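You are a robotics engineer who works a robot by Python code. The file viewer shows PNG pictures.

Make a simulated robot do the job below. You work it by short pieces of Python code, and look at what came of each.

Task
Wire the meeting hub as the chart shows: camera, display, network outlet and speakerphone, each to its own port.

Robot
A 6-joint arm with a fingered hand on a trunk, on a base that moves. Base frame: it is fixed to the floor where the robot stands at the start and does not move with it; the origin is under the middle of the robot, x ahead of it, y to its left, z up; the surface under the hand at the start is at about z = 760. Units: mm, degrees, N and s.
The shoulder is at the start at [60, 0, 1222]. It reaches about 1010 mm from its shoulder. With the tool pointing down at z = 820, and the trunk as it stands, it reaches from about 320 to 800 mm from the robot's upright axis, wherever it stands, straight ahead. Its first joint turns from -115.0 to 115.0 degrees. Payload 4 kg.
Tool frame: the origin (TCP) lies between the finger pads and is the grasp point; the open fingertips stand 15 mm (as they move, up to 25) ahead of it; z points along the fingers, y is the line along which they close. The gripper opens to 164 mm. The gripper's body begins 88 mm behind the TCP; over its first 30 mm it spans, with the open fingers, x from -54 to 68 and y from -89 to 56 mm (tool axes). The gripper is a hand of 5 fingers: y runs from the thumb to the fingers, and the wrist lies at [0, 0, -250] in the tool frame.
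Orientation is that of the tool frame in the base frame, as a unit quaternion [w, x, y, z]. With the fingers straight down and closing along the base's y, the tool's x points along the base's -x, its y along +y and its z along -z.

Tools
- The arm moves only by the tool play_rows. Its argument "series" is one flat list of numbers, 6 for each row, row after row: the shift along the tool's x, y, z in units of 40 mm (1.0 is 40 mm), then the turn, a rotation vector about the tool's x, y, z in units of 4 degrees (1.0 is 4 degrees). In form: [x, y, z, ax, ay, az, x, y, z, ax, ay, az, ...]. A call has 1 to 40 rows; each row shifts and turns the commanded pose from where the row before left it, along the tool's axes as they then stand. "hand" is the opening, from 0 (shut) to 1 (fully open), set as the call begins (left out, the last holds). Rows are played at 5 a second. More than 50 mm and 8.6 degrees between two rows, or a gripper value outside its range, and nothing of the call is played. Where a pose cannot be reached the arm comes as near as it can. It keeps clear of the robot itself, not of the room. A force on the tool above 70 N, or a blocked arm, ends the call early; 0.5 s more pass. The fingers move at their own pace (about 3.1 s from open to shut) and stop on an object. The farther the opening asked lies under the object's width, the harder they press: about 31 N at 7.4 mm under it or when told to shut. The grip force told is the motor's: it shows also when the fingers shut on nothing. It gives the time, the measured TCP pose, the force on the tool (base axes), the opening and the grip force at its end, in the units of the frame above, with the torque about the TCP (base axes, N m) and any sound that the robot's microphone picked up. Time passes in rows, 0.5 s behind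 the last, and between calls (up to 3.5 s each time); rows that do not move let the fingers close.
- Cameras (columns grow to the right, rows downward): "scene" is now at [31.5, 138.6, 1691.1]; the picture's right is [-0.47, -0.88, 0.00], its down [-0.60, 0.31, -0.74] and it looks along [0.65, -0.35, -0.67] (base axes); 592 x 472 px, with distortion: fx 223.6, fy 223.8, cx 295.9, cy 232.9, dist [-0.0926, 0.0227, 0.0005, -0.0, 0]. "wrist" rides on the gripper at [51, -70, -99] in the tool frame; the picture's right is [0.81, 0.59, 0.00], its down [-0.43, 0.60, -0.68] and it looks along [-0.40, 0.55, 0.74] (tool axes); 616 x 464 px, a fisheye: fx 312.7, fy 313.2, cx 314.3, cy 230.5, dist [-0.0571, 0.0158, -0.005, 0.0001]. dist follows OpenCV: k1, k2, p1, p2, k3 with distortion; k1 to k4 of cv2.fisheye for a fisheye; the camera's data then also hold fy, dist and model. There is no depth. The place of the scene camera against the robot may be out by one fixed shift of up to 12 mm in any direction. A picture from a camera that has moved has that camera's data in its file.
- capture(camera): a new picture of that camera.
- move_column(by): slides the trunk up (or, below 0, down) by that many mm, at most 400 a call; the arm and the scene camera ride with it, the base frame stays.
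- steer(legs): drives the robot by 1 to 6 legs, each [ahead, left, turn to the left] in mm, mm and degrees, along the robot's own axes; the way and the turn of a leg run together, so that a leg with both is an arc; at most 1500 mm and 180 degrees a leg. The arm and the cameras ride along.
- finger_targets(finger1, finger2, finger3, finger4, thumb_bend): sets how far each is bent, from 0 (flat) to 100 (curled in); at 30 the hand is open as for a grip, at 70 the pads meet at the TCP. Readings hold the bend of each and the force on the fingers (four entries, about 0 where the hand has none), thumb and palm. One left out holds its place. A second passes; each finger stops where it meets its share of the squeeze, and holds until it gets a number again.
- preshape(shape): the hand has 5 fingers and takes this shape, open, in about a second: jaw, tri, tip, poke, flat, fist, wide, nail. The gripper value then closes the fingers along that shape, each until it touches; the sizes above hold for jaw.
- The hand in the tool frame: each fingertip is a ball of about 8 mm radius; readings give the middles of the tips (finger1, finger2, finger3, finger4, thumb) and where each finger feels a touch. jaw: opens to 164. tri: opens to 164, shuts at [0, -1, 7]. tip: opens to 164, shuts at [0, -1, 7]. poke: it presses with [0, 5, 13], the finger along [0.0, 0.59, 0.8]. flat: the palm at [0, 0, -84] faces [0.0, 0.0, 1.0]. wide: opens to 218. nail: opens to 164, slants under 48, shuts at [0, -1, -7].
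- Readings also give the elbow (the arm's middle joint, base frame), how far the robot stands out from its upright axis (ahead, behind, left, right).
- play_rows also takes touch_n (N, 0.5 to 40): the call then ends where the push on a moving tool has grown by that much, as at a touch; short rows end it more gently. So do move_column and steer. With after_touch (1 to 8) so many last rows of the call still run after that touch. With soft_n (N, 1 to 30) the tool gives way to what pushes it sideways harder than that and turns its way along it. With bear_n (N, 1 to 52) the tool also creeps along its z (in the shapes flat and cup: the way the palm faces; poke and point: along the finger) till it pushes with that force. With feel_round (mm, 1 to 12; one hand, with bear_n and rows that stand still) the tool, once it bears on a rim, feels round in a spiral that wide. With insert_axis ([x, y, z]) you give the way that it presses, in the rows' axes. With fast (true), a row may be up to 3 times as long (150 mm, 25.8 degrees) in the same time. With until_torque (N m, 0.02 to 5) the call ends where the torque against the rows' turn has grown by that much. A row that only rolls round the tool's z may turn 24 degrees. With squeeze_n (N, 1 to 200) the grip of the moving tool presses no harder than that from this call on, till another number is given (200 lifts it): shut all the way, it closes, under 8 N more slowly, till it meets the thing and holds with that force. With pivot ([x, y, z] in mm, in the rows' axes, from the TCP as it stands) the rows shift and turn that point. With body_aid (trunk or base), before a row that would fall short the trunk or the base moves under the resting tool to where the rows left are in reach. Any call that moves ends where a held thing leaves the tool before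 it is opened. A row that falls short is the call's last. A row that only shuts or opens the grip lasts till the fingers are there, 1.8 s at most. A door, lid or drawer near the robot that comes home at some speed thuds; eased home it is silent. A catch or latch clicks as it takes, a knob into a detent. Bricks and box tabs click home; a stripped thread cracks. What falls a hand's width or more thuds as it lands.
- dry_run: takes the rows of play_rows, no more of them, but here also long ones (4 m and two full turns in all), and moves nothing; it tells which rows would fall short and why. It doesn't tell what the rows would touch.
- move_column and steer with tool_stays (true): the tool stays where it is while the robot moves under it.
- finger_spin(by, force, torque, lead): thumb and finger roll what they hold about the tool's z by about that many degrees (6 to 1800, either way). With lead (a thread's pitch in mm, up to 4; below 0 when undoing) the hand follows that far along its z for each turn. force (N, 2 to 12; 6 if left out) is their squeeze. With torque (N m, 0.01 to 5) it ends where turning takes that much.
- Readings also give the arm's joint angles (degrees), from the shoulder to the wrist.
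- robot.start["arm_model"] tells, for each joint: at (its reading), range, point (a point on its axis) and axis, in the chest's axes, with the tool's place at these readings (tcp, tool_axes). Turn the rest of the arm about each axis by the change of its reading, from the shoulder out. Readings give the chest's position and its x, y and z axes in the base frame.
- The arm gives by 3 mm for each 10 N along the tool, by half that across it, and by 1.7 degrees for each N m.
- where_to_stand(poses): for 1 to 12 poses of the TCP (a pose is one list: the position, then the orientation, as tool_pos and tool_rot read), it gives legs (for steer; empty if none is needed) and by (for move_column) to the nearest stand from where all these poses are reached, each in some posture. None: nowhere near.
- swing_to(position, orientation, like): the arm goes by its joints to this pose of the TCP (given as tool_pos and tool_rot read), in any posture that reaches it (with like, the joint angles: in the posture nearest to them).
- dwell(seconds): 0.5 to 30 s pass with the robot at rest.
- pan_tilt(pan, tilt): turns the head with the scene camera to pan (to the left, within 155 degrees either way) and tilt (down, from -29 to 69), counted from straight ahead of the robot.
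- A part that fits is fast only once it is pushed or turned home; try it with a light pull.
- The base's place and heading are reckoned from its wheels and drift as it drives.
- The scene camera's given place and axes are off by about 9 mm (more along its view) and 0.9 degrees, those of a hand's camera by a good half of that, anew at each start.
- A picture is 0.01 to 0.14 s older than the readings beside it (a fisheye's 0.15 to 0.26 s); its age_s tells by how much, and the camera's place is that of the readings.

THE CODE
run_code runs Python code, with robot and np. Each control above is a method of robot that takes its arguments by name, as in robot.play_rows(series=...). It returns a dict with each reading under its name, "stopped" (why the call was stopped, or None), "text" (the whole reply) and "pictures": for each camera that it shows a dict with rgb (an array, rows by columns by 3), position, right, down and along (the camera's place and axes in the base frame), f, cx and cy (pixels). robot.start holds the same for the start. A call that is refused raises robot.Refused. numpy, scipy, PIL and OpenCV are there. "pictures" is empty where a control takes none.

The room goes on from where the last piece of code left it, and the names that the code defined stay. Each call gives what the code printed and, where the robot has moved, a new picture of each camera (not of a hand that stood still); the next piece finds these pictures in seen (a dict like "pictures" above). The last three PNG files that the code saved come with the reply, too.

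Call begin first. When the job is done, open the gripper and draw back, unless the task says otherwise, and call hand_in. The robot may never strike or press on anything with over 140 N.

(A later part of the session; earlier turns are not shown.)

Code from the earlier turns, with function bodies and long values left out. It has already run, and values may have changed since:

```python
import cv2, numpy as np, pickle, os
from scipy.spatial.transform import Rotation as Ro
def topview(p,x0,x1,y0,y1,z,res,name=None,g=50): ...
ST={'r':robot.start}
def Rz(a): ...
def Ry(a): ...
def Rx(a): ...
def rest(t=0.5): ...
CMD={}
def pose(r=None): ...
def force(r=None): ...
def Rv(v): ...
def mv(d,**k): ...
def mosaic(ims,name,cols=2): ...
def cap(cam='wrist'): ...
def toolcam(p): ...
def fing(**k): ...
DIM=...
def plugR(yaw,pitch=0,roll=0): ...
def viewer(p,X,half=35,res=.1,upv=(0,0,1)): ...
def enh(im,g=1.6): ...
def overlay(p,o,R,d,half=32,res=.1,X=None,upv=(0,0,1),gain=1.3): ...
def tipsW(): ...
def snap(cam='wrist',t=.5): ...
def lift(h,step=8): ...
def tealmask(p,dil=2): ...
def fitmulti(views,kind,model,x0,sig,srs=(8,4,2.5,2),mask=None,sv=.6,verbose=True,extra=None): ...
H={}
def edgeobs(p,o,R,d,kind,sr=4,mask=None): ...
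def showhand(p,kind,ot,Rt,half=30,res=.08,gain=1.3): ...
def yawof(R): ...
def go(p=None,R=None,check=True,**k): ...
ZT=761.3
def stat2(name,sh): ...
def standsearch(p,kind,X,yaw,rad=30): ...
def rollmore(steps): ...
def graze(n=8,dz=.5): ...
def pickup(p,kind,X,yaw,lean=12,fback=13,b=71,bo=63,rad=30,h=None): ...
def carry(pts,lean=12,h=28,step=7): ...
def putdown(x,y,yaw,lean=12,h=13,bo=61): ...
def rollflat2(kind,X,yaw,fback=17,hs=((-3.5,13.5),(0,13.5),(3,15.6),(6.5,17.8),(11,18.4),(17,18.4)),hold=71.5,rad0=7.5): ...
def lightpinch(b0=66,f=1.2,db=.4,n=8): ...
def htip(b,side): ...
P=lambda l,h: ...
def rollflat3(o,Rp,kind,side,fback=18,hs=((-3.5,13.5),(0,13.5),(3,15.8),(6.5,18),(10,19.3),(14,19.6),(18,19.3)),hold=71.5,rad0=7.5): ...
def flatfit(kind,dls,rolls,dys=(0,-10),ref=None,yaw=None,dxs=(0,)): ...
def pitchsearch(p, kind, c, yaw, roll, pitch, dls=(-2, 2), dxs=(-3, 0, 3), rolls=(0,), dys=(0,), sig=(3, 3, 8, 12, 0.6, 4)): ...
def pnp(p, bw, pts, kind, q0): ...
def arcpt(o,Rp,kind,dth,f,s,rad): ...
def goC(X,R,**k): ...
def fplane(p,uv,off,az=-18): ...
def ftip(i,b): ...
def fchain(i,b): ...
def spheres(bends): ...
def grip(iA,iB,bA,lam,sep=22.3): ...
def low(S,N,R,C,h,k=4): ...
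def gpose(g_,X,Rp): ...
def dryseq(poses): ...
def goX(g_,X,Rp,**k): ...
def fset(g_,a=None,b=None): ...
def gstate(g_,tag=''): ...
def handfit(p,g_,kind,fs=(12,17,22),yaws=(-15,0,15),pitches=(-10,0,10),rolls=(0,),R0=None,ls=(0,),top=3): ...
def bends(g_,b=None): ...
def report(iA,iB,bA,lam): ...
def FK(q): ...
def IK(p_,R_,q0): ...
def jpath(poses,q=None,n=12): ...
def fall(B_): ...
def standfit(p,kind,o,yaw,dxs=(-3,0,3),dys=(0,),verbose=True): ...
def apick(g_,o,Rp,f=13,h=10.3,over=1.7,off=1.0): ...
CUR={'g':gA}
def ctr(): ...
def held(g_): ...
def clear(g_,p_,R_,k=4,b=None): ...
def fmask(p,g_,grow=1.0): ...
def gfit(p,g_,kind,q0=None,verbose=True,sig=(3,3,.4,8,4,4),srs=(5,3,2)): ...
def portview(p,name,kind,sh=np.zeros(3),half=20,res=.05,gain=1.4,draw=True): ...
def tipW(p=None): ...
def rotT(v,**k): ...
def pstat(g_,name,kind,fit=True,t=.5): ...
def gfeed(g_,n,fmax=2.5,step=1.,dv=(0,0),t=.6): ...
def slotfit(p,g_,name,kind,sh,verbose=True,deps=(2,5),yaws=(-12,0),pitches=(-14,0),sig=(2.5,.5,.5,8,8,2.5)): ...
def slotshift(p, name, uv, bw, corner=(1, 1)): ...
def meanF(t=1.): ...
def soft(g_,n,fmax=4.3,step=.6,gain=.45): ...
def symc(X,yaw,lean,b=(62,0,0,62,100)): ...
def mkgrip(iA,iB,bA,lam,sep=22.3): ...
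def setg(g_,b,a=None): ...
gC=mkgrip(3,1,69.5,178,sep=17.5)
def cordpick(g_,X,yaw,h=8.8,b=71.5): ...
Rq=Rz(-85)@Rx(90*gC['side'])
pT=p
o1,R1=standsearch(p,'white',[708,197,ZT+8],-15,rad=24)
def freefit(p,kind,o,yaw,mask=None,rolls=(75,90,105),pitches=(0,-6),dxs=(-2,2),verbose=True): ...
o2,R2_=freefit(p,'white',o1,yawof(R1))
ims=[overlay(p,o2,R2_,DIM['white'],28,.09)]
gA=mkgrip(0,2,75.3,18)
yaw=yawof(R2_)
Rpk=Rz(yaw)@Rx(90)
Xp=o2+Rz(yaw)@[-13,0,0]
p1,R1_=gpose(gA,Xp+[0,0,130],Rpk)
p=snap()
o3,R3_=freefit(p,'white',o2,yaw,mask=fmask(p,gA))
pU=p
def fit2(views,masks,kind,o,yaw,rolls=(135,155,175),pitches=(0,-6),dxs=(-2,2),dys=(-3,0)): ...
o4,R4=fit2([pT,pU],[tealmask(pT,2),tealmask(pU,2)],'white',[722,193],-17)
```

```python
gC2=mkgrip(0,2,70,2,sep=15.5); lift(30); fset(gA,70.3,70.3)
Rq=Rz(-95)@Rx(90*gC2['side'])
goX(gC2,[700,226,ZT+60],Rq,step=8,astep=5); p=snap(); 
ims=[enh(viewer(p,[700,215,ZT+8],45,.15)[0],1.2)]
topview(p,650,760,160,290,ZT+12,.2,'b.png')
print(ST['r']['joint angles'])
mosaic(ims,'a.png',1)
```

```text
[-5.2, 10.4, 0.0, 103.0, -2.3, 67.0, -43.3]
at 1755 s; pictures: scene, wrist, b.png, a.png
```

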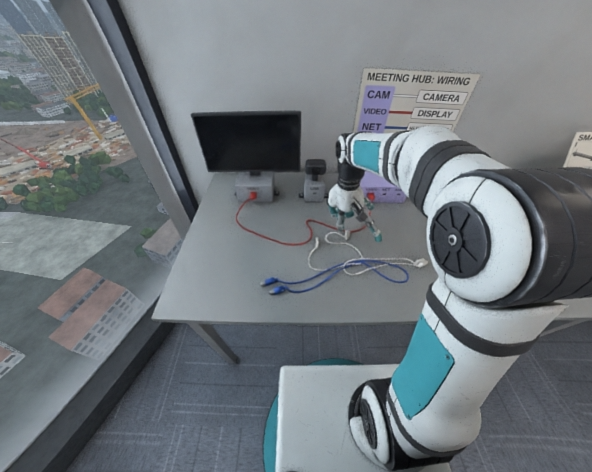

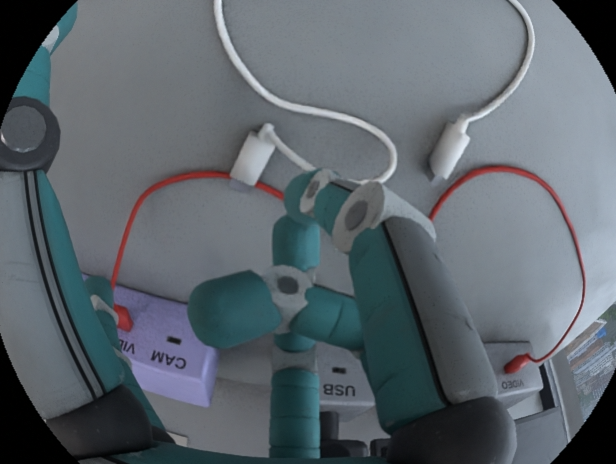

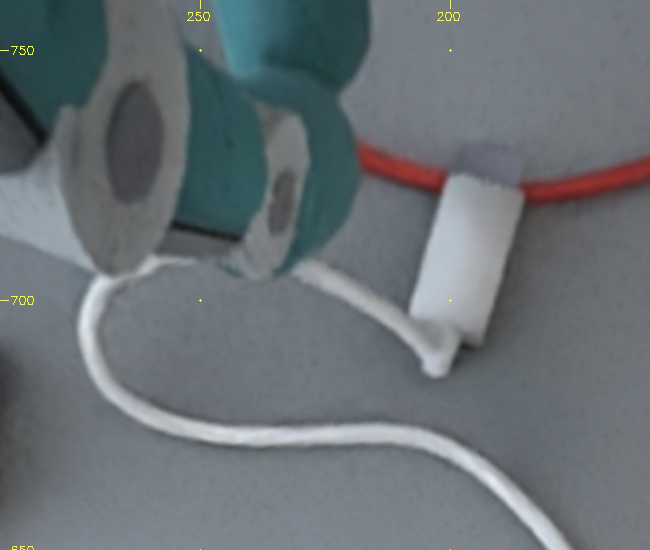

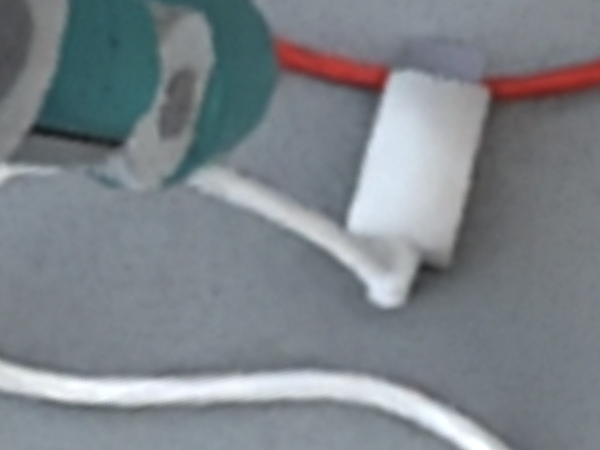

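```python
goX(gC2,[702,222,ZT+28],Rq,step=5); goX(gC2,[701,226,ZT+18],Rq,step=1.5); p=snap(); ims=[enh(viewer(p,[705,208,ZT+8],35,.12)[0],1.2)]
goX(gC2,[700,230,ZT+12],Rq,step=1.2); p=snap(); gstate(gC2); ims.append(enh(viewer(p,[705,208,ZT+8],35,.12)[0],1.2))
lift(10,step=2); lift(40); p=snap(); ims.append(enh(viewer(p,[705,208,ZT+8],35,.12)[0],1.2))
mosaic(ims,'a.png',3)
```

```text
A [ 8.2 -1.7  6.1] B [-4.7  8.   6.9] sep 16.2 n [ 0.8  -0.6  -0.05] ff [0.1, 0.0, 0.1, 0.1, 0.0] h [12.4 11.6] F [ 0.8 -0.   0.4] touch None None
at 1764 s; pictures: scene, wrist, a.png
```

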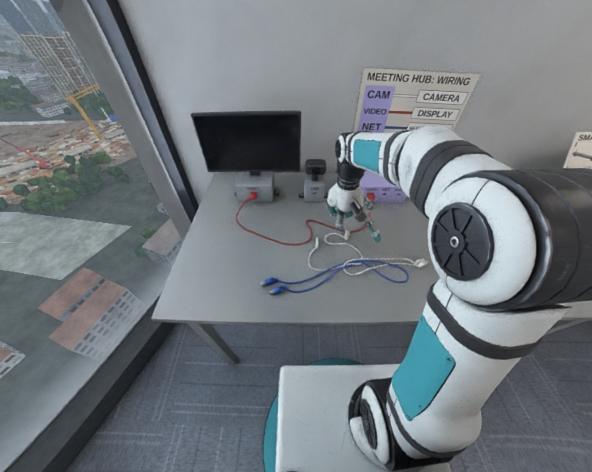

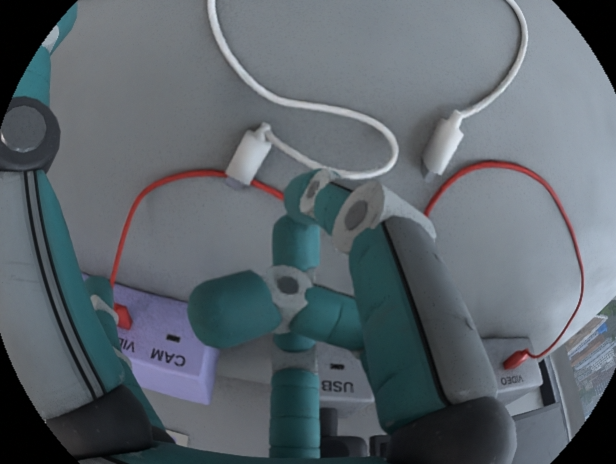

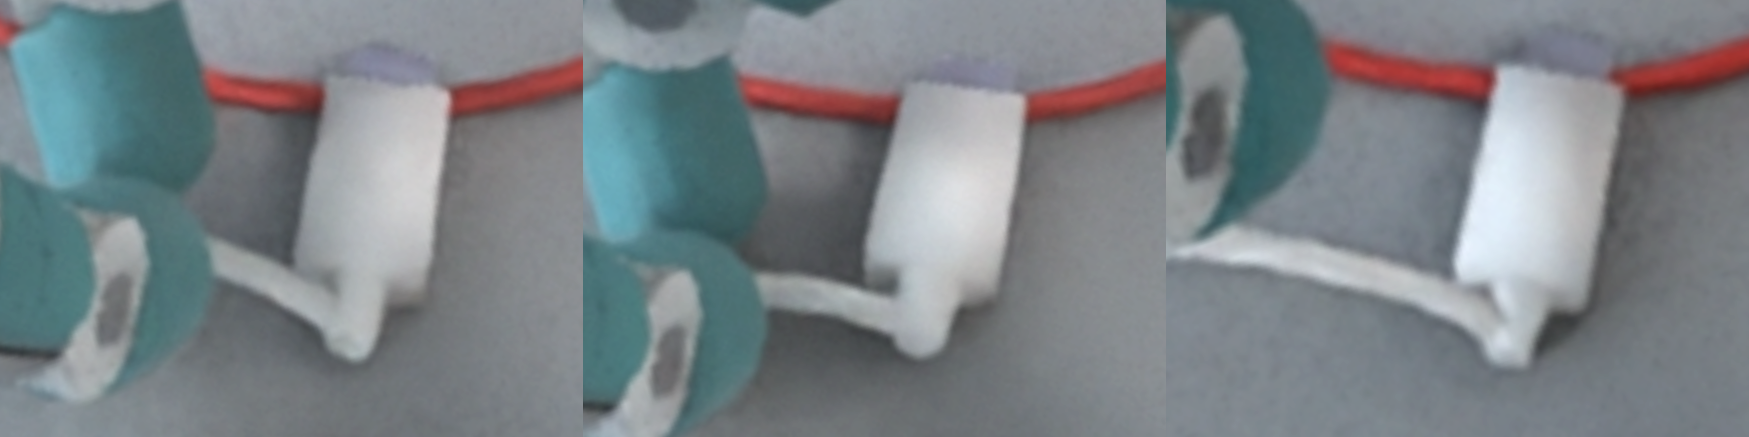

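```python
pV=cap()
gA=mkgrip(0,2,75.3,18); fset(gA,75.3,58); lift(25)
Rpk=Rz(-16)@Rx(90); goX(gA,[706,212,ZT+50],Rpk,step=8,astep=5); pW=snap()
o4,R4=fit2([pV,pW],[tealmask(pV,2),tealmask(pW,2)],'white',[723,193],-16,rolls=(150,180,205),pitches=(3,))
mosaic([overlay(v,o4,R4,DIM['white'],36,.1) for v in (pV,pW)],'a.png',2)
```

```text
[(2758, 96, [723.8, 192.9, -18.5, 761.2, 191.9, 2.5]), (2696, 94, [723.8, 192.9, -18.4, 761.3, 191.5, 2.5]), (2645, 92, [723.7, 192.8, -18.6, 761.2, 192.0, 2.6]), (2639, 92, [723.7, 192.9, -18.5, 761.3, 191.7, 2.7])]
at 1770 s; pictures: scene, wrist, a.png
```

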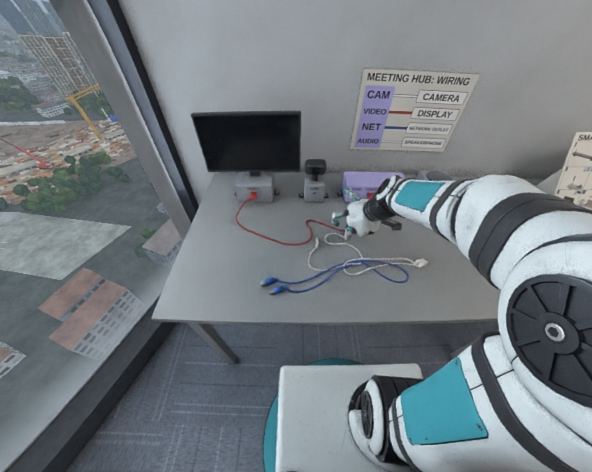

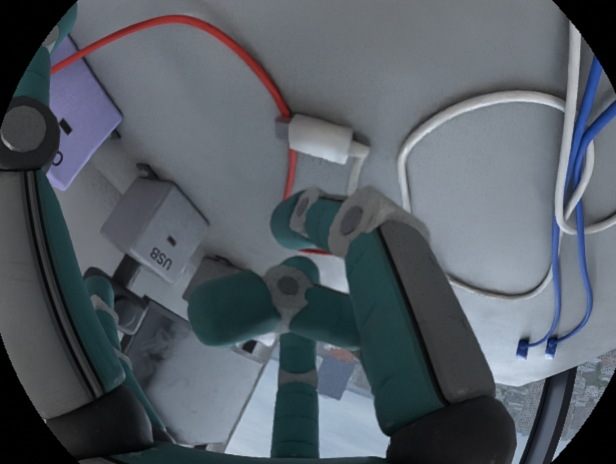

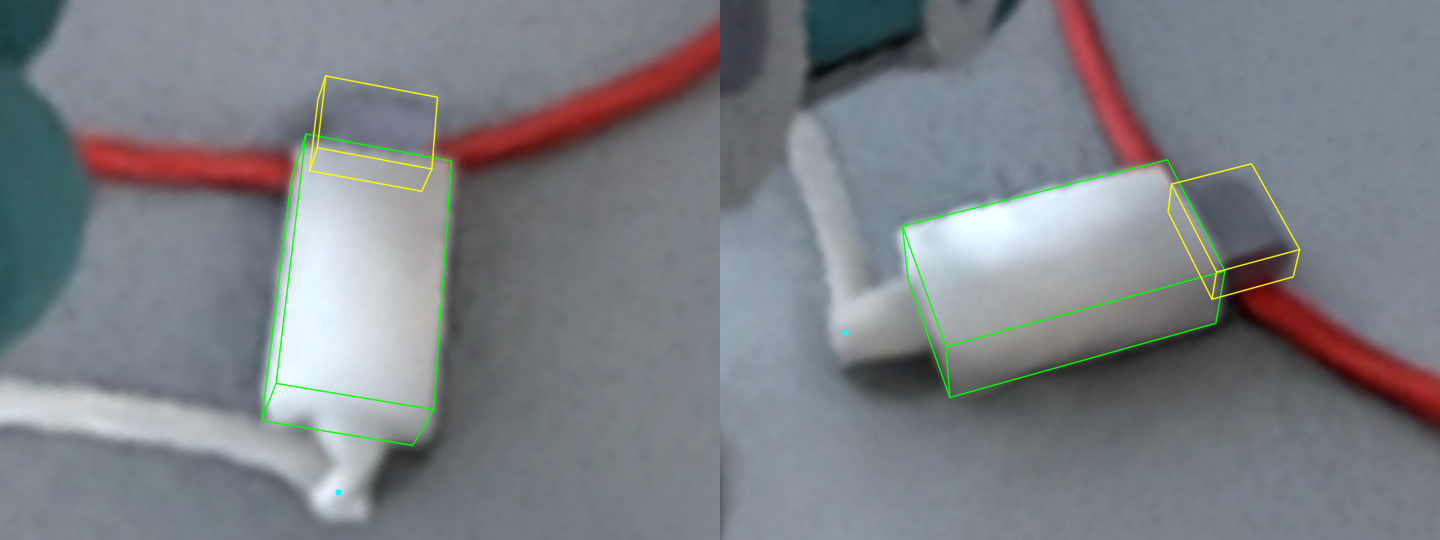

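```python
gU=mkgrip(0,2,68.2,2); lift(15); yaw=yawof(R4); Rq=Rz(yaw)@Rx(90); goX(gU,[706,212,ZT+70],Rq,step=8,astep=4)
fing(finger1=0.,finger3=67.); rest(2); Rt=Rq@gU['M'].T; tB=ftip(2,67); e=-Rz(yaw)[:,1]
piv=o4+Rz(yaw)@[-15,0,0]+e*6.6; piv[2]=ZT
PB=lambda s,z: piv+e*s+[0,0,z]-Rt@tB
go(PB(-26,30),Rt,step=8,show=False); go(PB(-26,10.3),Rt,step=2,show=False); rest(.5); print(tipsW()[2,2]-ZT,force(),ST['r']['finger forces'])
ims=[]
for s,z in ((-21,10),(-17,14),(-13.5,15.5),(-9.5,15),(-6,14)):
    go(PB(s,z),Rt,step=1,show=False); p=snap(); ims.append(enh(viewer(p,piv+[0,0,6],30,.12)[0],1.2)); print(s,z,force().round(1),ST['r']['finger forces'][2])
go(PB(-13,17),Rt,step=2,show=False); lift(35); p=snap(); ims.append(enh(viewer(p,piv+[0,0,6],30,.12)[0],1.2))
mosaic(ims,'a.png',3)
```

```text
9.311969665628453 [-0.15 -0.01 -0.19] [0.0, 0.0, 0.0, 0.0, 0.0, 0.2]
-21 10 [-0.2  0.   0.3] 0.1
-17 14 [-0.1  0.1 -0.2] 0.1
-13.5 15.5 [-0.4 -0.3 -0.1] 0.1
-9.5 15 [-0.2 -0.1 -0.2] 0.2
-6 14 [-0.2 -0.1  0.8] 1.1
at 1794 s; pictures: scene, wrist, a.png
```

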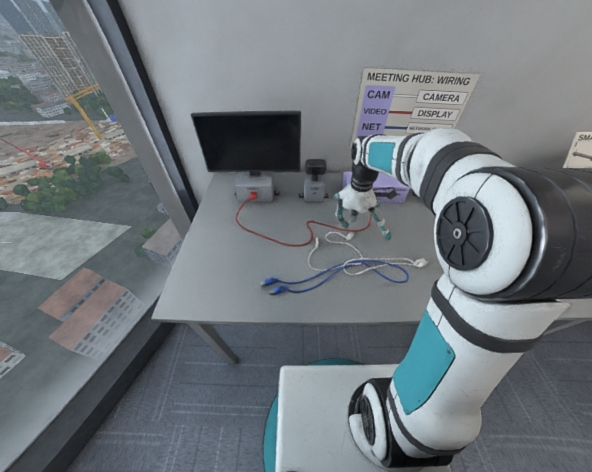

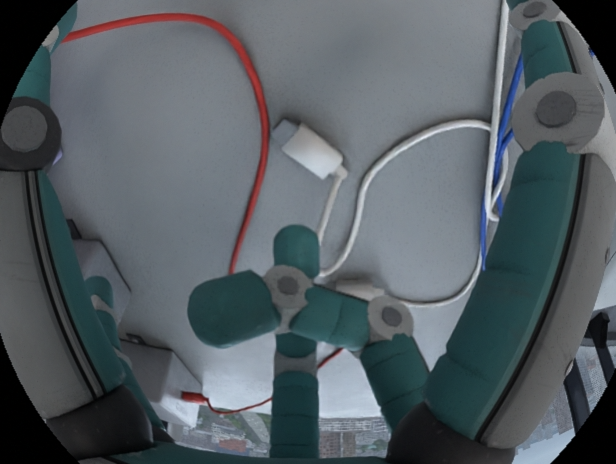

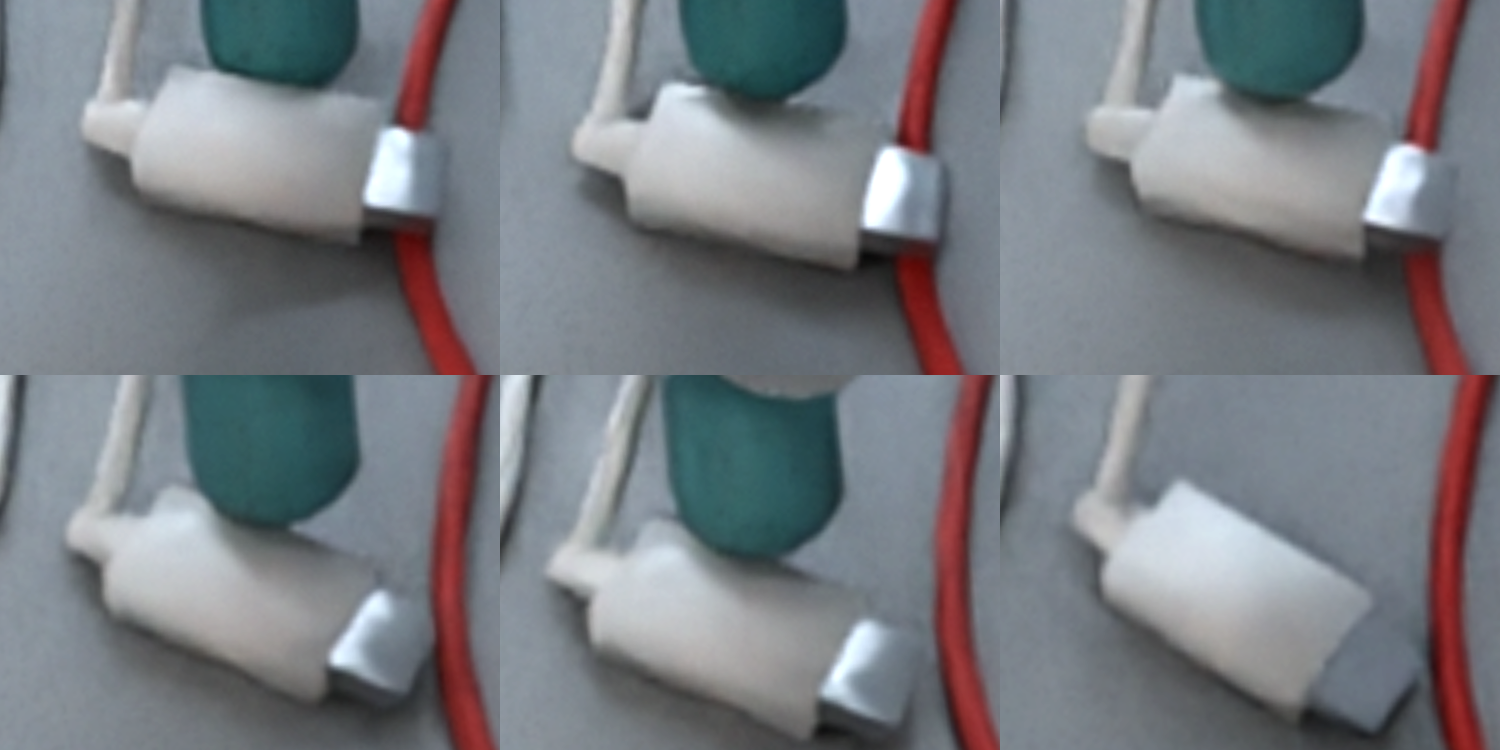

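```python
pV=cap(); mv([-10,-45,5],step=8,show=False); pW=snap()
o4,R4=fit2([pV,pW],[tealmask(pV,2),tealmask(pW,2)],'white',[714,174],-40,rolls=(190,210),pitches=(0,),dxs=(-3,3),dys=(-4,2))
mosaic([overlay(v,o4,R4,DIM['white'],36,.1) for v in (pV,pW)],'a.png',2)
```

```text
[(1873, 66, [716.0, 178.8, -40.6, 760.9, 178.2, 2.5]), (1166, 44, [713.8, 177.9, -45.7, 761.5, 216.6, 11.1]), (874, 32, [716.5, 177.2, -40.0, 761.6, 184.8, 0.9]), (410, 17, [712.8, 177.1, -32.1, 761.3, 213.4, 4.9])]
at 1796 s; pictures: scene, wrist, a.png
```

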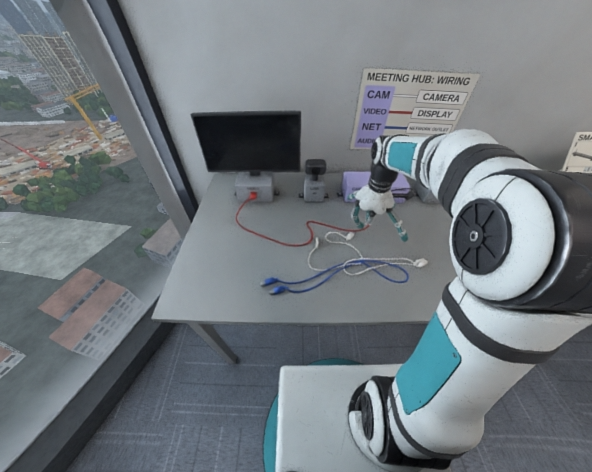

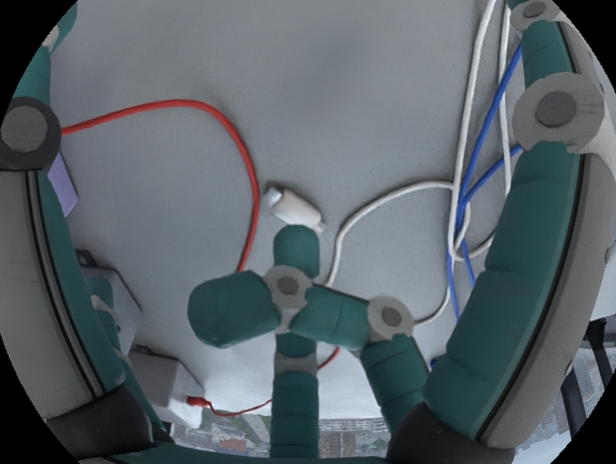

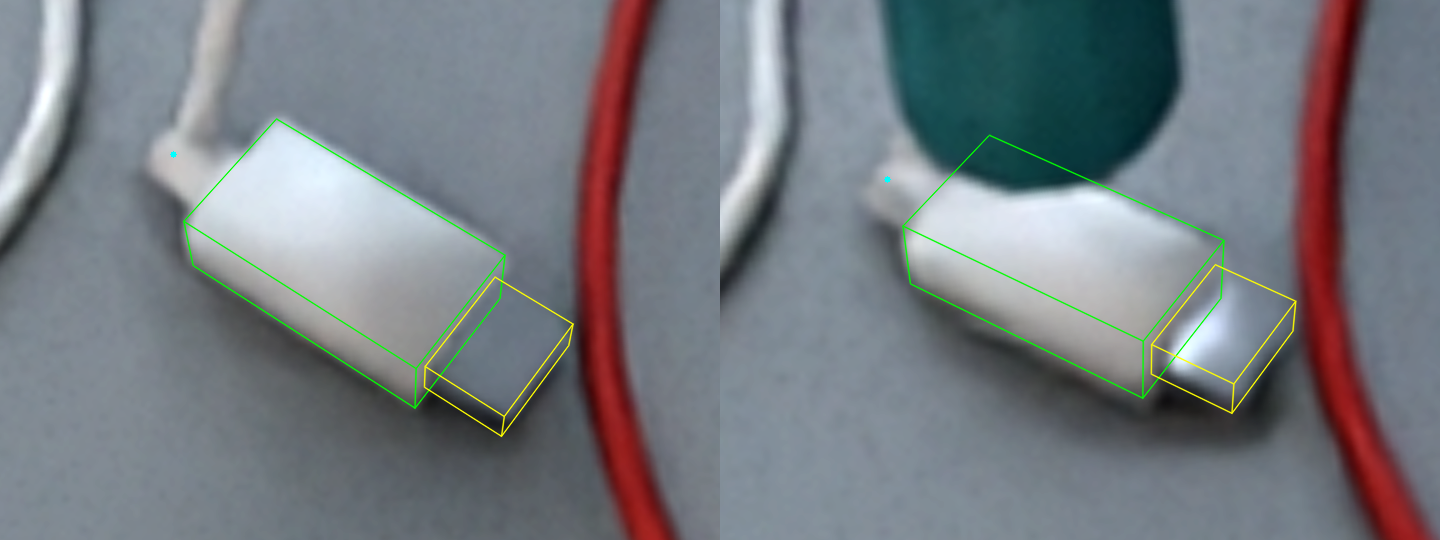

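```python
gW=mkgrip(0,2,66.6,1,sep=28.6); yaw=yawof(R4); Rq=Rz(yaw)@Rx(90); X=o4+Rz(yaw)@[-15,0,0]; X[2]=ZT
fset(gW,63,63); rest(1); CUR['g']=gW
def lower(g_,X,Rq,h0=13,clr=1.0):
    goX(g_,X+[0,0,30],Rq,step=8,astep=4); goX(g_,X+[0,0,h0],Rq,step=3); rest(.5)
    for i in range(10):
        ff=ST['r']['finger forces']
        if max(ff[g_['iA']],ff[g_['iB']])>.35 or force()[2]>.9: break
        mv([0,0,-.7],step=1,show=False); rest(.5)
    gstate(g_,'touch'); mv([0,0,clr],step=1,show=False); rest(.5); gstate(g_,'clear')
lower(gW,X,Rq,clr=1.3)
fset(gW,67.7,67.7); rest(1); gstate(gW,'shut')
mv([0,0,2],step=1,show=False); rest(.5); gstate(gW,'up')
p=cap(); ims=[enh(viewer(p,X+[0,0,8],30,.12)[0],1.2)]
c=tipsW()[0].copy(); ax=Rz(yaw)[:,0]
for i in range(2):
    if not held(gW): break
    Q=Rv(ax*19); go(c+Q@(CMD['p']-c),Q@CMD['R'],astep=1.5,show=False); p=snap(); gstate(gW,i); ims.append(enh(viewer(p,X+[0,0,8],30,.12)[0],1.2))
mosaic(ims,'a.png',3)
```

```text
touch A [22.1 -8.   6. ] B [-12.9  18.    6.8] sep 43.6 n [ 0.8  -0.6  -0.02] ff [0.0, 0.0, 1.3, 0.0, 0.0] h [8.4 7.2] F [-0.3 -0.1  1.1] touch None [-8.2, 18.6, 16.6]
clear A [21.4 -7.7  5.4] B [-12.6  18.2   7.3] sep 42.8 n [ 0.79 -0.61 -0.04] ff [0.0, 0.1, 0.1, 0.0, 0.0] h [10.6  8.3] F [-0.2 -0.1 -0.4] touch None None
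shut A [14.  -4.8  6. ] B [-10.6  13.2   6. ] sep 30.5 n [ 0.81 -0.59  0.  ] ff [3.8, 0.0, 3.9, 0.0, 0.0] h [9.9 9.7] F [0.  0.1 0. ] touch [8.0, 1.0, 7.1] [-5.3, 10.1, 6.7]
up A [14.  -4.8  6. ] B [-10.6  13.2   6. ] sep 30.5 n [ 0.81 -0.59  0.  ] ff [4.0, 0.1, 3.9, 0.0, 0.0] h [11.9 11.7] F [-0.   0.1 -0.2] touch [8.4, 0.2, 7.3] [-4.7, 10.3, 6.4]
0 A [14.  -4.8  6. ] B [-10.6  13.2   6. ] sep 30.5 n [ 0.81 -0.59  0.  ] ff [3.9, 0.0, 3.9, 0.1, 0.0] h [11.2 20.9] F [ 0.1 -0.1 -0.6] touch [7.7, 0.0, 7.3] [-5.2, 10.0, 7.3]
1 A [ 9.8 -3.   3.6] B [-11.6  15.3   7.7] sep 28.5 n [ 0.75 -0.64 -0.14] ff [3.0, 0.0, 2.7, 0.0, 13.5] h [21.9 35. ] F [-1.9  1.5 13.5] touch [5.9, 1.2, 6.8] [-7.2, 10.9, 8.9]
at 1821 s; pictures: scene, wrist, a.png
```

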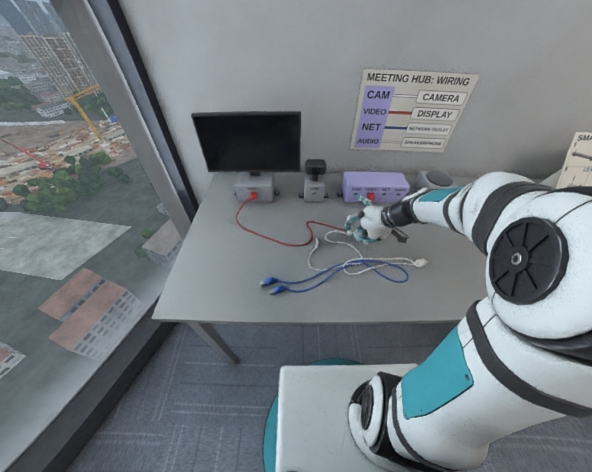

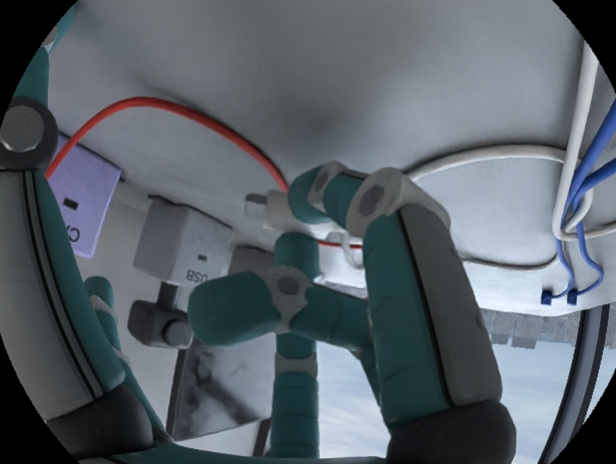

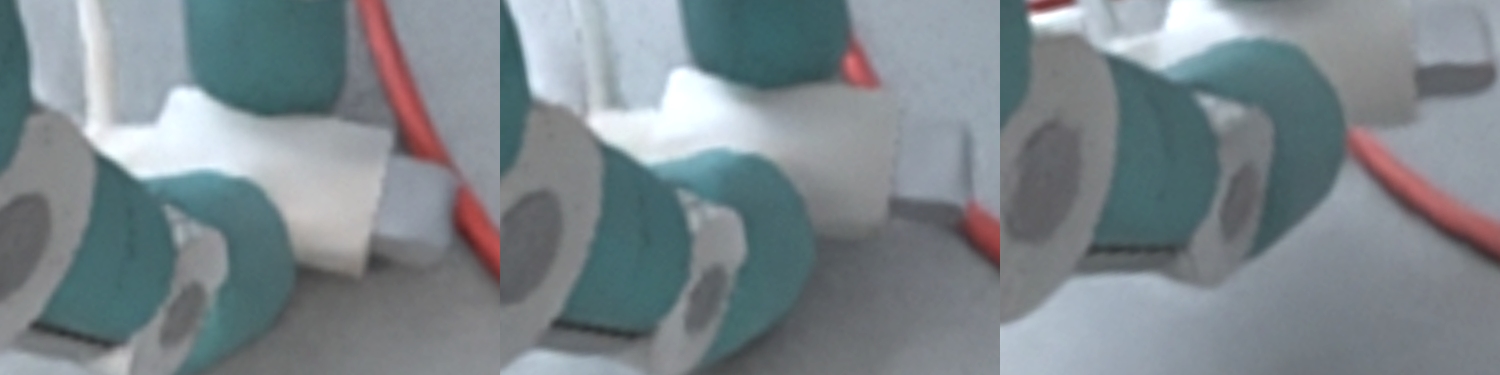

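```python
Q=Rv(-ax*16); go(c+Q@(CMD['p']-c)+[0,0,3],Q@CMD['R'],astep=1.5,show=False); rest(.5); gstate(gW,'back')
goX(gW,X+[0,0,24],Rq,step=2,astep=1.5); p=snap(); gstate(gW,'level')
gW['MP']=gW['M']@Rx(-90)   # flat plug axes in the tool frame for the width pinch
def wfit(p,g_,kind,q0s=None,verbose=True,sig=(3,.5,2,6,10,8),srs=(5,3,2)):
    t=np.array(p['read']['fingertips']); mid=(t[g_['iA']]+t[g_['iB']])/2; tc=toolcam(p); d=DIM[kind]; mk=fmask(p,g_); out=[]
    def m(q):
        R_=g_['MP']@Rz(q[3])@Ry(q[4])@Rx(q[5]); return [(mid+R_@q[:3],R_,d)]
    for q0 in (q0s or [g_['q']]):
        q0=np.array(q0,float); q0[1]=0
        q,_=fitmulti([tc],kind,m,q0,sig,srs=srs,sv=.01,mask=mk,verbose=False); ob=edgeobs(tc,*m(q)[0],kind,1.0,mk); out.append((sum(min(w[5],30) for w in ob),len(ob),q))
    out.sort(key=lambda a:-a[0]); q=out[0][2]; o,R_,_=m(q)[0]; g_['q']=q; H.update(kind=kind,o=o,R=R_)
    if verbose: print([(round(a[0]),a[1],a[2].round(1).tolist()) for a in out[:3]],'world ypr',Ro.from_matrix(p['tR']@R_).as_euler('ZYX',degrees=True).round(1))
    return showhand(p,kind,o,R_,26,.08)
print((CMD['R']@gW['MP']).round(2))
im=wfit(p,gW,'white',[[f,0,-4,0,pt,ro] for f in (13,17) for pt in (-10,0,10) for ro in (-8,8)]); mosaic([im],'a.png',1)
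```

```text
t 1822.8 pos [706.8 181.1 787.6] dcmd [0. 0. 0.] [0. 0. 0.] F [-0.4 -0.1 -0.5] w 100.7 J [  13    4    0  122   38   44 -143] STOP: stopped in row 7: the held thing left the tool; the commanded pose is now the measured one []
back A [13.4 -4.7  7.3] B [-7.6 10.7  5.9] sep 26.1 n [ 0.81 -0.59  0.05] ff [0.0, 0.0, 0.1, 0.1, 0.0] h [19.  29.4] F [-0.1 -0.1 -0.3] touch None None
level A [13.4 -4.7  7.3] B [-7.6 10.7  5.9] sep 26.1 n [ 0.81 -0.59  0.05] ff [0.0, 0.1, 0.1, 0.1, 0.0] h [24.  25.5] F [-0.3  0.  -0.2] touch None None
[[ 0.76  0.65  0.  ]
 [-0.65  0.76 -0.01]
 [-0.01  0.01  1.  ]]
[(330, 13, [14.2, -0.1, -6.3, 11.9, -24.7, -15.9]), (323, 12, [14.3, -0.1, -6.2, 12.7, -24.0, -16.3]), (267, 10, [14.2, -0.3, -7.7, 7.9, -20.2, -1.0])] world ypr [-29.2 -24.4 -15.3]
at 1829 s; pictures: scene, wrist, a.png
```

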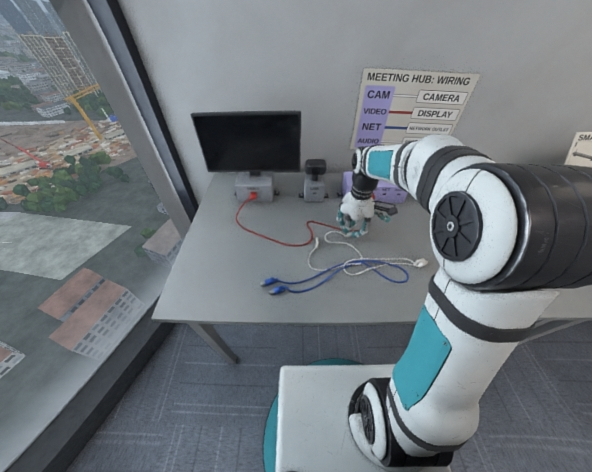

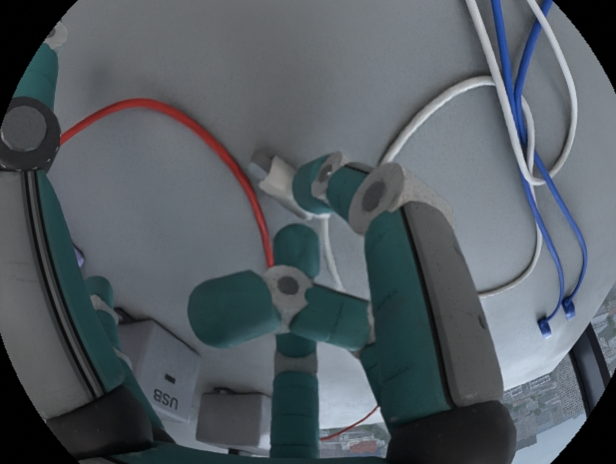

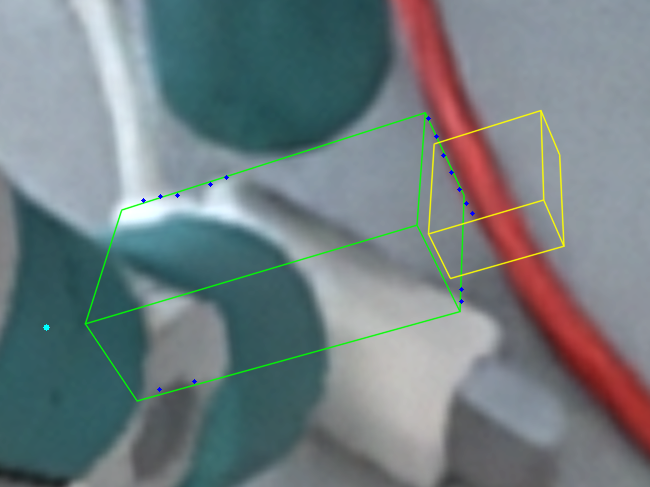

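```python
lift(35); pV=snap(); mv([25,25,0],step=8,show=False); pW=snap()
topview(pV,640,770,110,270,ZT+8,.25,'b.png')
o4,R4=fit2([pV,pW],[tealmask(pV,2),tealmask(pW,2)],'white',[707,165],-70,rolls=(80,100),pitches=(0,),dxs=(-4,0,4),dys=(-4,0,4))
mosaic([overlay(v,o4,R4,DIM['white'],36,.1) for v in (pV,pW)],'a.png',2)
```

```text
[(759, 36, [709.2, 171.2, -76.8, 761.3, 78.9, 2.4]), (415, 24, [711.8, 163.4, -76.8, 761.3, 86.4, 1.8]), (378, 24, [711.5, 162.6, -75.8, 761.3, 85.9, -1.0]), (377, 18, [709.2, 171.3, -74.0, 761.5, 83.5, 2.9])]
at 1832 s; pictures: scene, wrist, b.png, a.png
```

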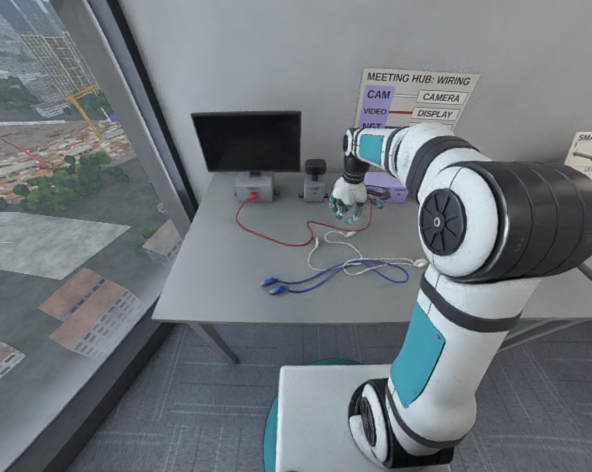

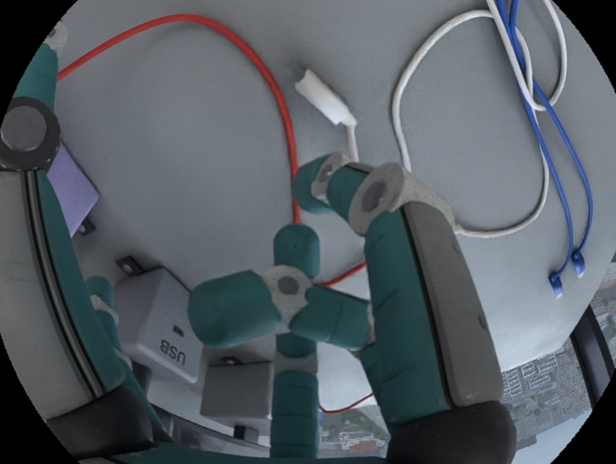

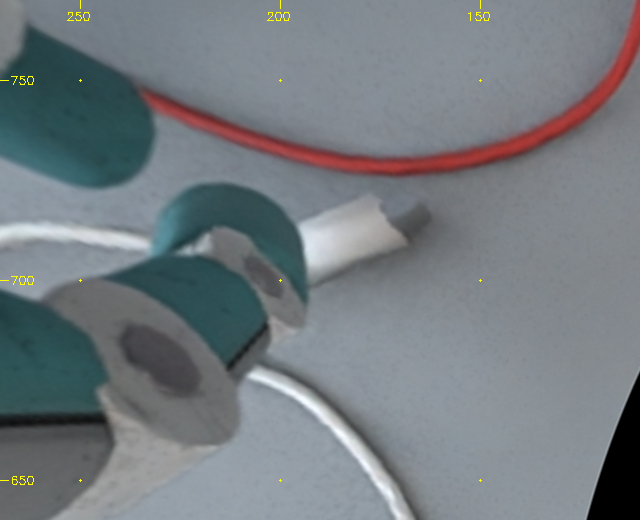

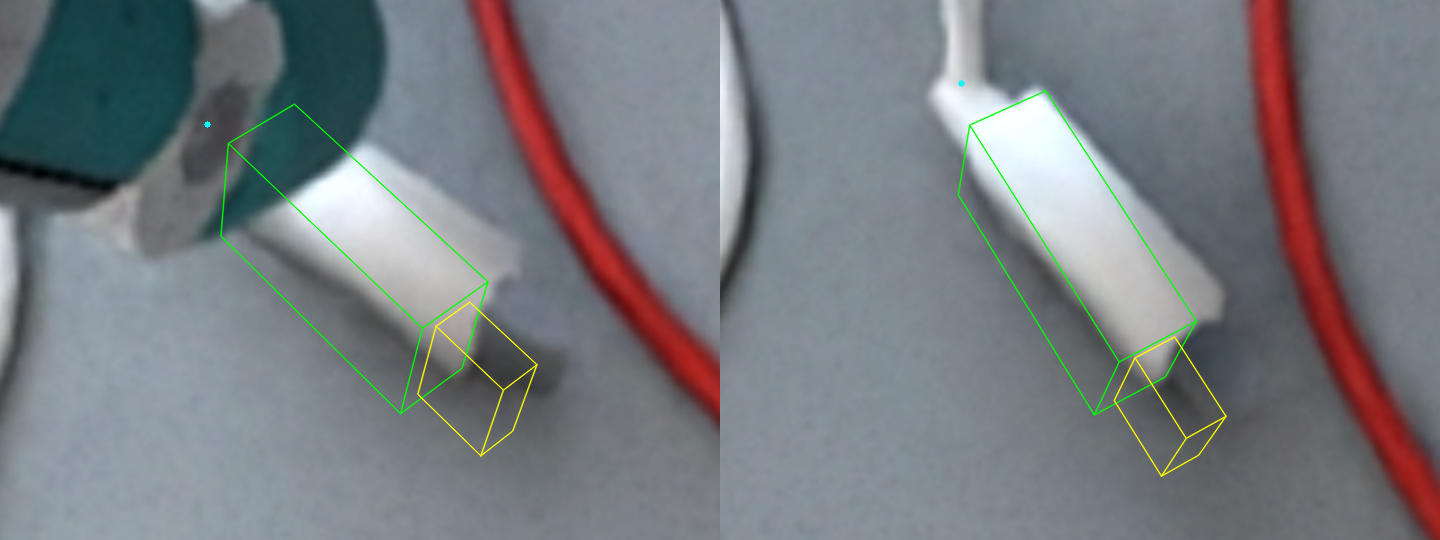

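```python
o4,R4=fit2([pV,pW],[tealmask(pV,2),tealmask(pW,2)],'white',[713,173],-66,rolls=(90,),pitches=(0,),dxs=(-3,0,3),dys=(-2,0,2))
ims=[overlay(v,o4,R4,DIM['white'],30,.1) for v in (pV,pW)]
gA=mkgrip(0,2,75.3,18); CUR['g']=gA; fset(gA,75.3,58); yaw=yawof(R4); Rpk=Rz(yaw)@Rx(90); Xp=o4+Rz(yaw)@[-13,0,0]; Xp[2]=ZT
print(clear(gA,*gpose(gA,Xp+[0,0,10],Rpk)))
goX(gA,Xp+Rz(yaw)@[0,8,42],Rpk,step=8,astep=4); p=snap(); print(ST['r']['joint angles'])
o1,R1=standfit(p,'white',o4,yaw,dxs=(-2,0,2)); ims.append(overlay(p,o1,R1,DIM['white'],30,.1)); mosaic(ims,'a.png',3)
```

```text
[(1898, 67, [714.1, 173.6, -66.6, 761.3, 95.4, -3.1]), (1867, 67, [714.3, 173.4, -66.9, 761.2, 94.8, -2.9]), (1841, 66, [714.2, 173.5, -67.0, 761.2, 94.7, -2.6]), (1694, 62, [714.1, 174.3, -67.2, 761.5, 95.1, -1.2])]
[(2.0, 'desk', 'f3.tip'), (113.1, 'hub', 'f4.tip'), (156.8, 'cambase', 'f3.1'), (174.8, 'camhead', 'f3.1')]
[-7.3, -1.9, 0.0, 126.6, -30.0, 32.9, -33.3]
[(881, 42, [713.7, 172.8, -67.5]), (871, 41, [713.7, 172.8, -67.6]), (870, 41, [713.7, 172.8, -67.5])]
at 1837 s; pictures: scene, wrist, a.png
```

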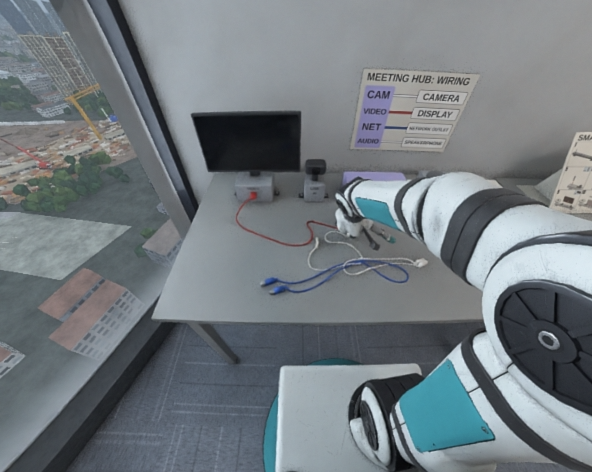

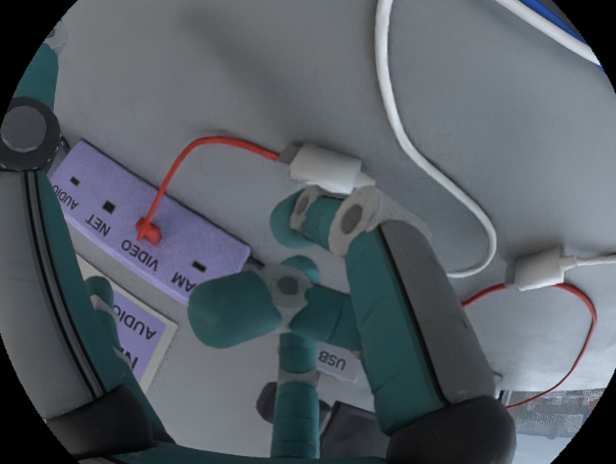

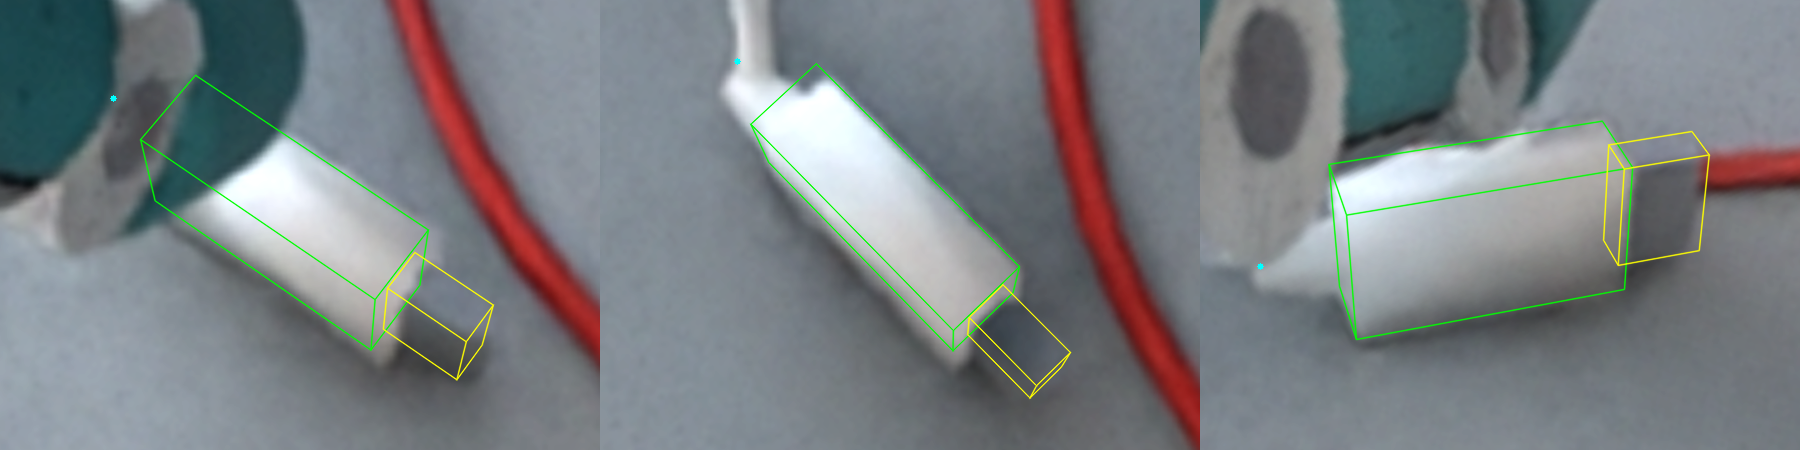

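```python
def apick(g_,o,Rp,f=13,h=10.6,over=1.7,off=1.0,op=3.6,gap=3.3):
    side=g_['side']; yaw=yawof(Rp); Rpk=Rz(yaw)@Rx(90*side); nW=Rpk[:,2]; X=o+Rz(yaw)@[-f,0,0]; X[2]=ZT; CUR['g']=g_
    fset(g_,g_['bA'],g_['bB']-op)
    goX(g_,X+nW*gap+[0,0,30],Rpk,step=8,astep=4); hs=[]
    for z in (30,24):
        mv([0,0,-6],step=3,show=False); rest(.5); hs.append(ctr0(g_)-X-nW*gap-[0,0,z-6])
    err=np.mean(hs,0); print('err',err.round(1))
    mv(np.array([0,0,h-18])-err*.8,step=1.5,show=False); rest(.5); gstate(g_,'down')
    mv(-nW*(gap-off),step=1,show=False); rest(.5); gstate(g_,'side')
    if max(ST['r']['finger forces'][:5])>.4 or force()[2]>.9: mv([0,0,1.2],step=1,show=False); rest(.5); gstate(g_,'up')
    fset(g_,None,g_['bB']-1.8); rest(.5); gstate(g_,'near')
    if force()[2]>.9: mv([0,0,1.2],step=1,show=False); rest(.5); gstate(g_,'up')
    g_['b']=g_['bB']+over; fset(g_,None,g_['b']); gstate(g_,'shut')
    for i in range(2): rest(.7); gstate(g_,'   ')
    g_['Rpk']=Rpk; g_['X']=X; g_.pop('q',None)
    for i in range(2):
        mv([0,0,4],step=1,show=False); rest(.6); gstate(g_,'lift')
def ctr0(g_):
    p_,R_=pose(); return p_+R_@g_['C']
apick(gA,o1,R1,over=2.2)
p=cap(); mosaic([enh(viewer(p,ctr(),28,.08)[0],1.2)],'a.png',1)
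```

```text
err [ 0.7 -0.2  0.9]
down A [-0.1  0.3 -0.6] B [-18.3  24.6   7.5] sep 31.4 n [ 0.58 -0.77 -0.26] ff [0.1, 0.1, 0.0, 0.0, 0.1] h [10.3 12.7] F [-0.1 -0.1 -0.2] touch None None
side A [-0.1  0.3 -0.6] B [-18.3  24.6   7.5] sep 31.4 n [ 0.58 -0.77 -0.26] ff [0.0, 0.0, 0.0, 0.0, 0.1] h [ 9.6 12. ] F [0.1 0.2 0. ] touch None None
near A [-0.1  0.3 -0.6] B [-16.1  20.7   7.5] sep 27.2 n [ 0.59 -0.75 -0.3 ] ff [0.0, 0.0, 0.0, 0.0, 0.0] h [ 9.6 10.8] F [0.1 0.2 0.1] touch None None
shut A [-0.4 -0.9  1.1] B [-12.1  15.4   6.5] sep 20.8 n [ 0.56 -0.78 -0.26] ff [6.8, 0.0, 7.2, 0.1, 0.1] h [10.3 11.7] F [0.1 0.2 1.5] touch [-1.8, 4.0, 6.4] [-7.5, 10.2, 5.6]
    A [-0.4 -0.9  1.1] B [-12.1  15.4   6.5] sep 20.8 n [ 0.56 -0.78 -0.26] ff [6.8, 0.0, 7.3, 0.0, 0.1] h [10.1 11.5] F [-0.3  0.2  2.2] touch [-2.2, 3.6, 6.3] [-8.2, 11.2, 6.0]
    A [-0.4 -0.9  1.1] B [-12.1  15.4   6.5] sep 20.8 n [ 0.56 -0.78 -0.26] ff [6.8, 0.0, 7.3, 0.1, 0.1] h [10.1 11.5] F [-0.1 -0.   2.7] touch [-1.7, 4.4, 5.7] [-8.4, 11.8, 6.1]
lift A [-0.4 -0.9  1.1] B [-10.4  14.3   7.3] sep 19.2 n [ 0.52 -0.79 -0.32] ff [6.3, 0.0, 6.3, 0.1, 0.0] h [12.1 12. ] F [-0.  -0.1 -0.1] touch [-1.8, 4.3, 6.0] [-8.7, 11.2, 5.9]
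lift A [-0.4 -0.9  1.1] B [-10.4  14.3   7.3] sep 19.2 n [ 0.52 -0.79 -0.32] ff [6.3, 0.1, 6.2, 0.0, 0.0] h [15.6 15.5] F [ 0.2 -0.4  0.2] touch [-1.6, 3.3, 4.7] [-7.8, 11.0, 6.3]
at 1852 s; pictures: scene, wrist, a.png
```

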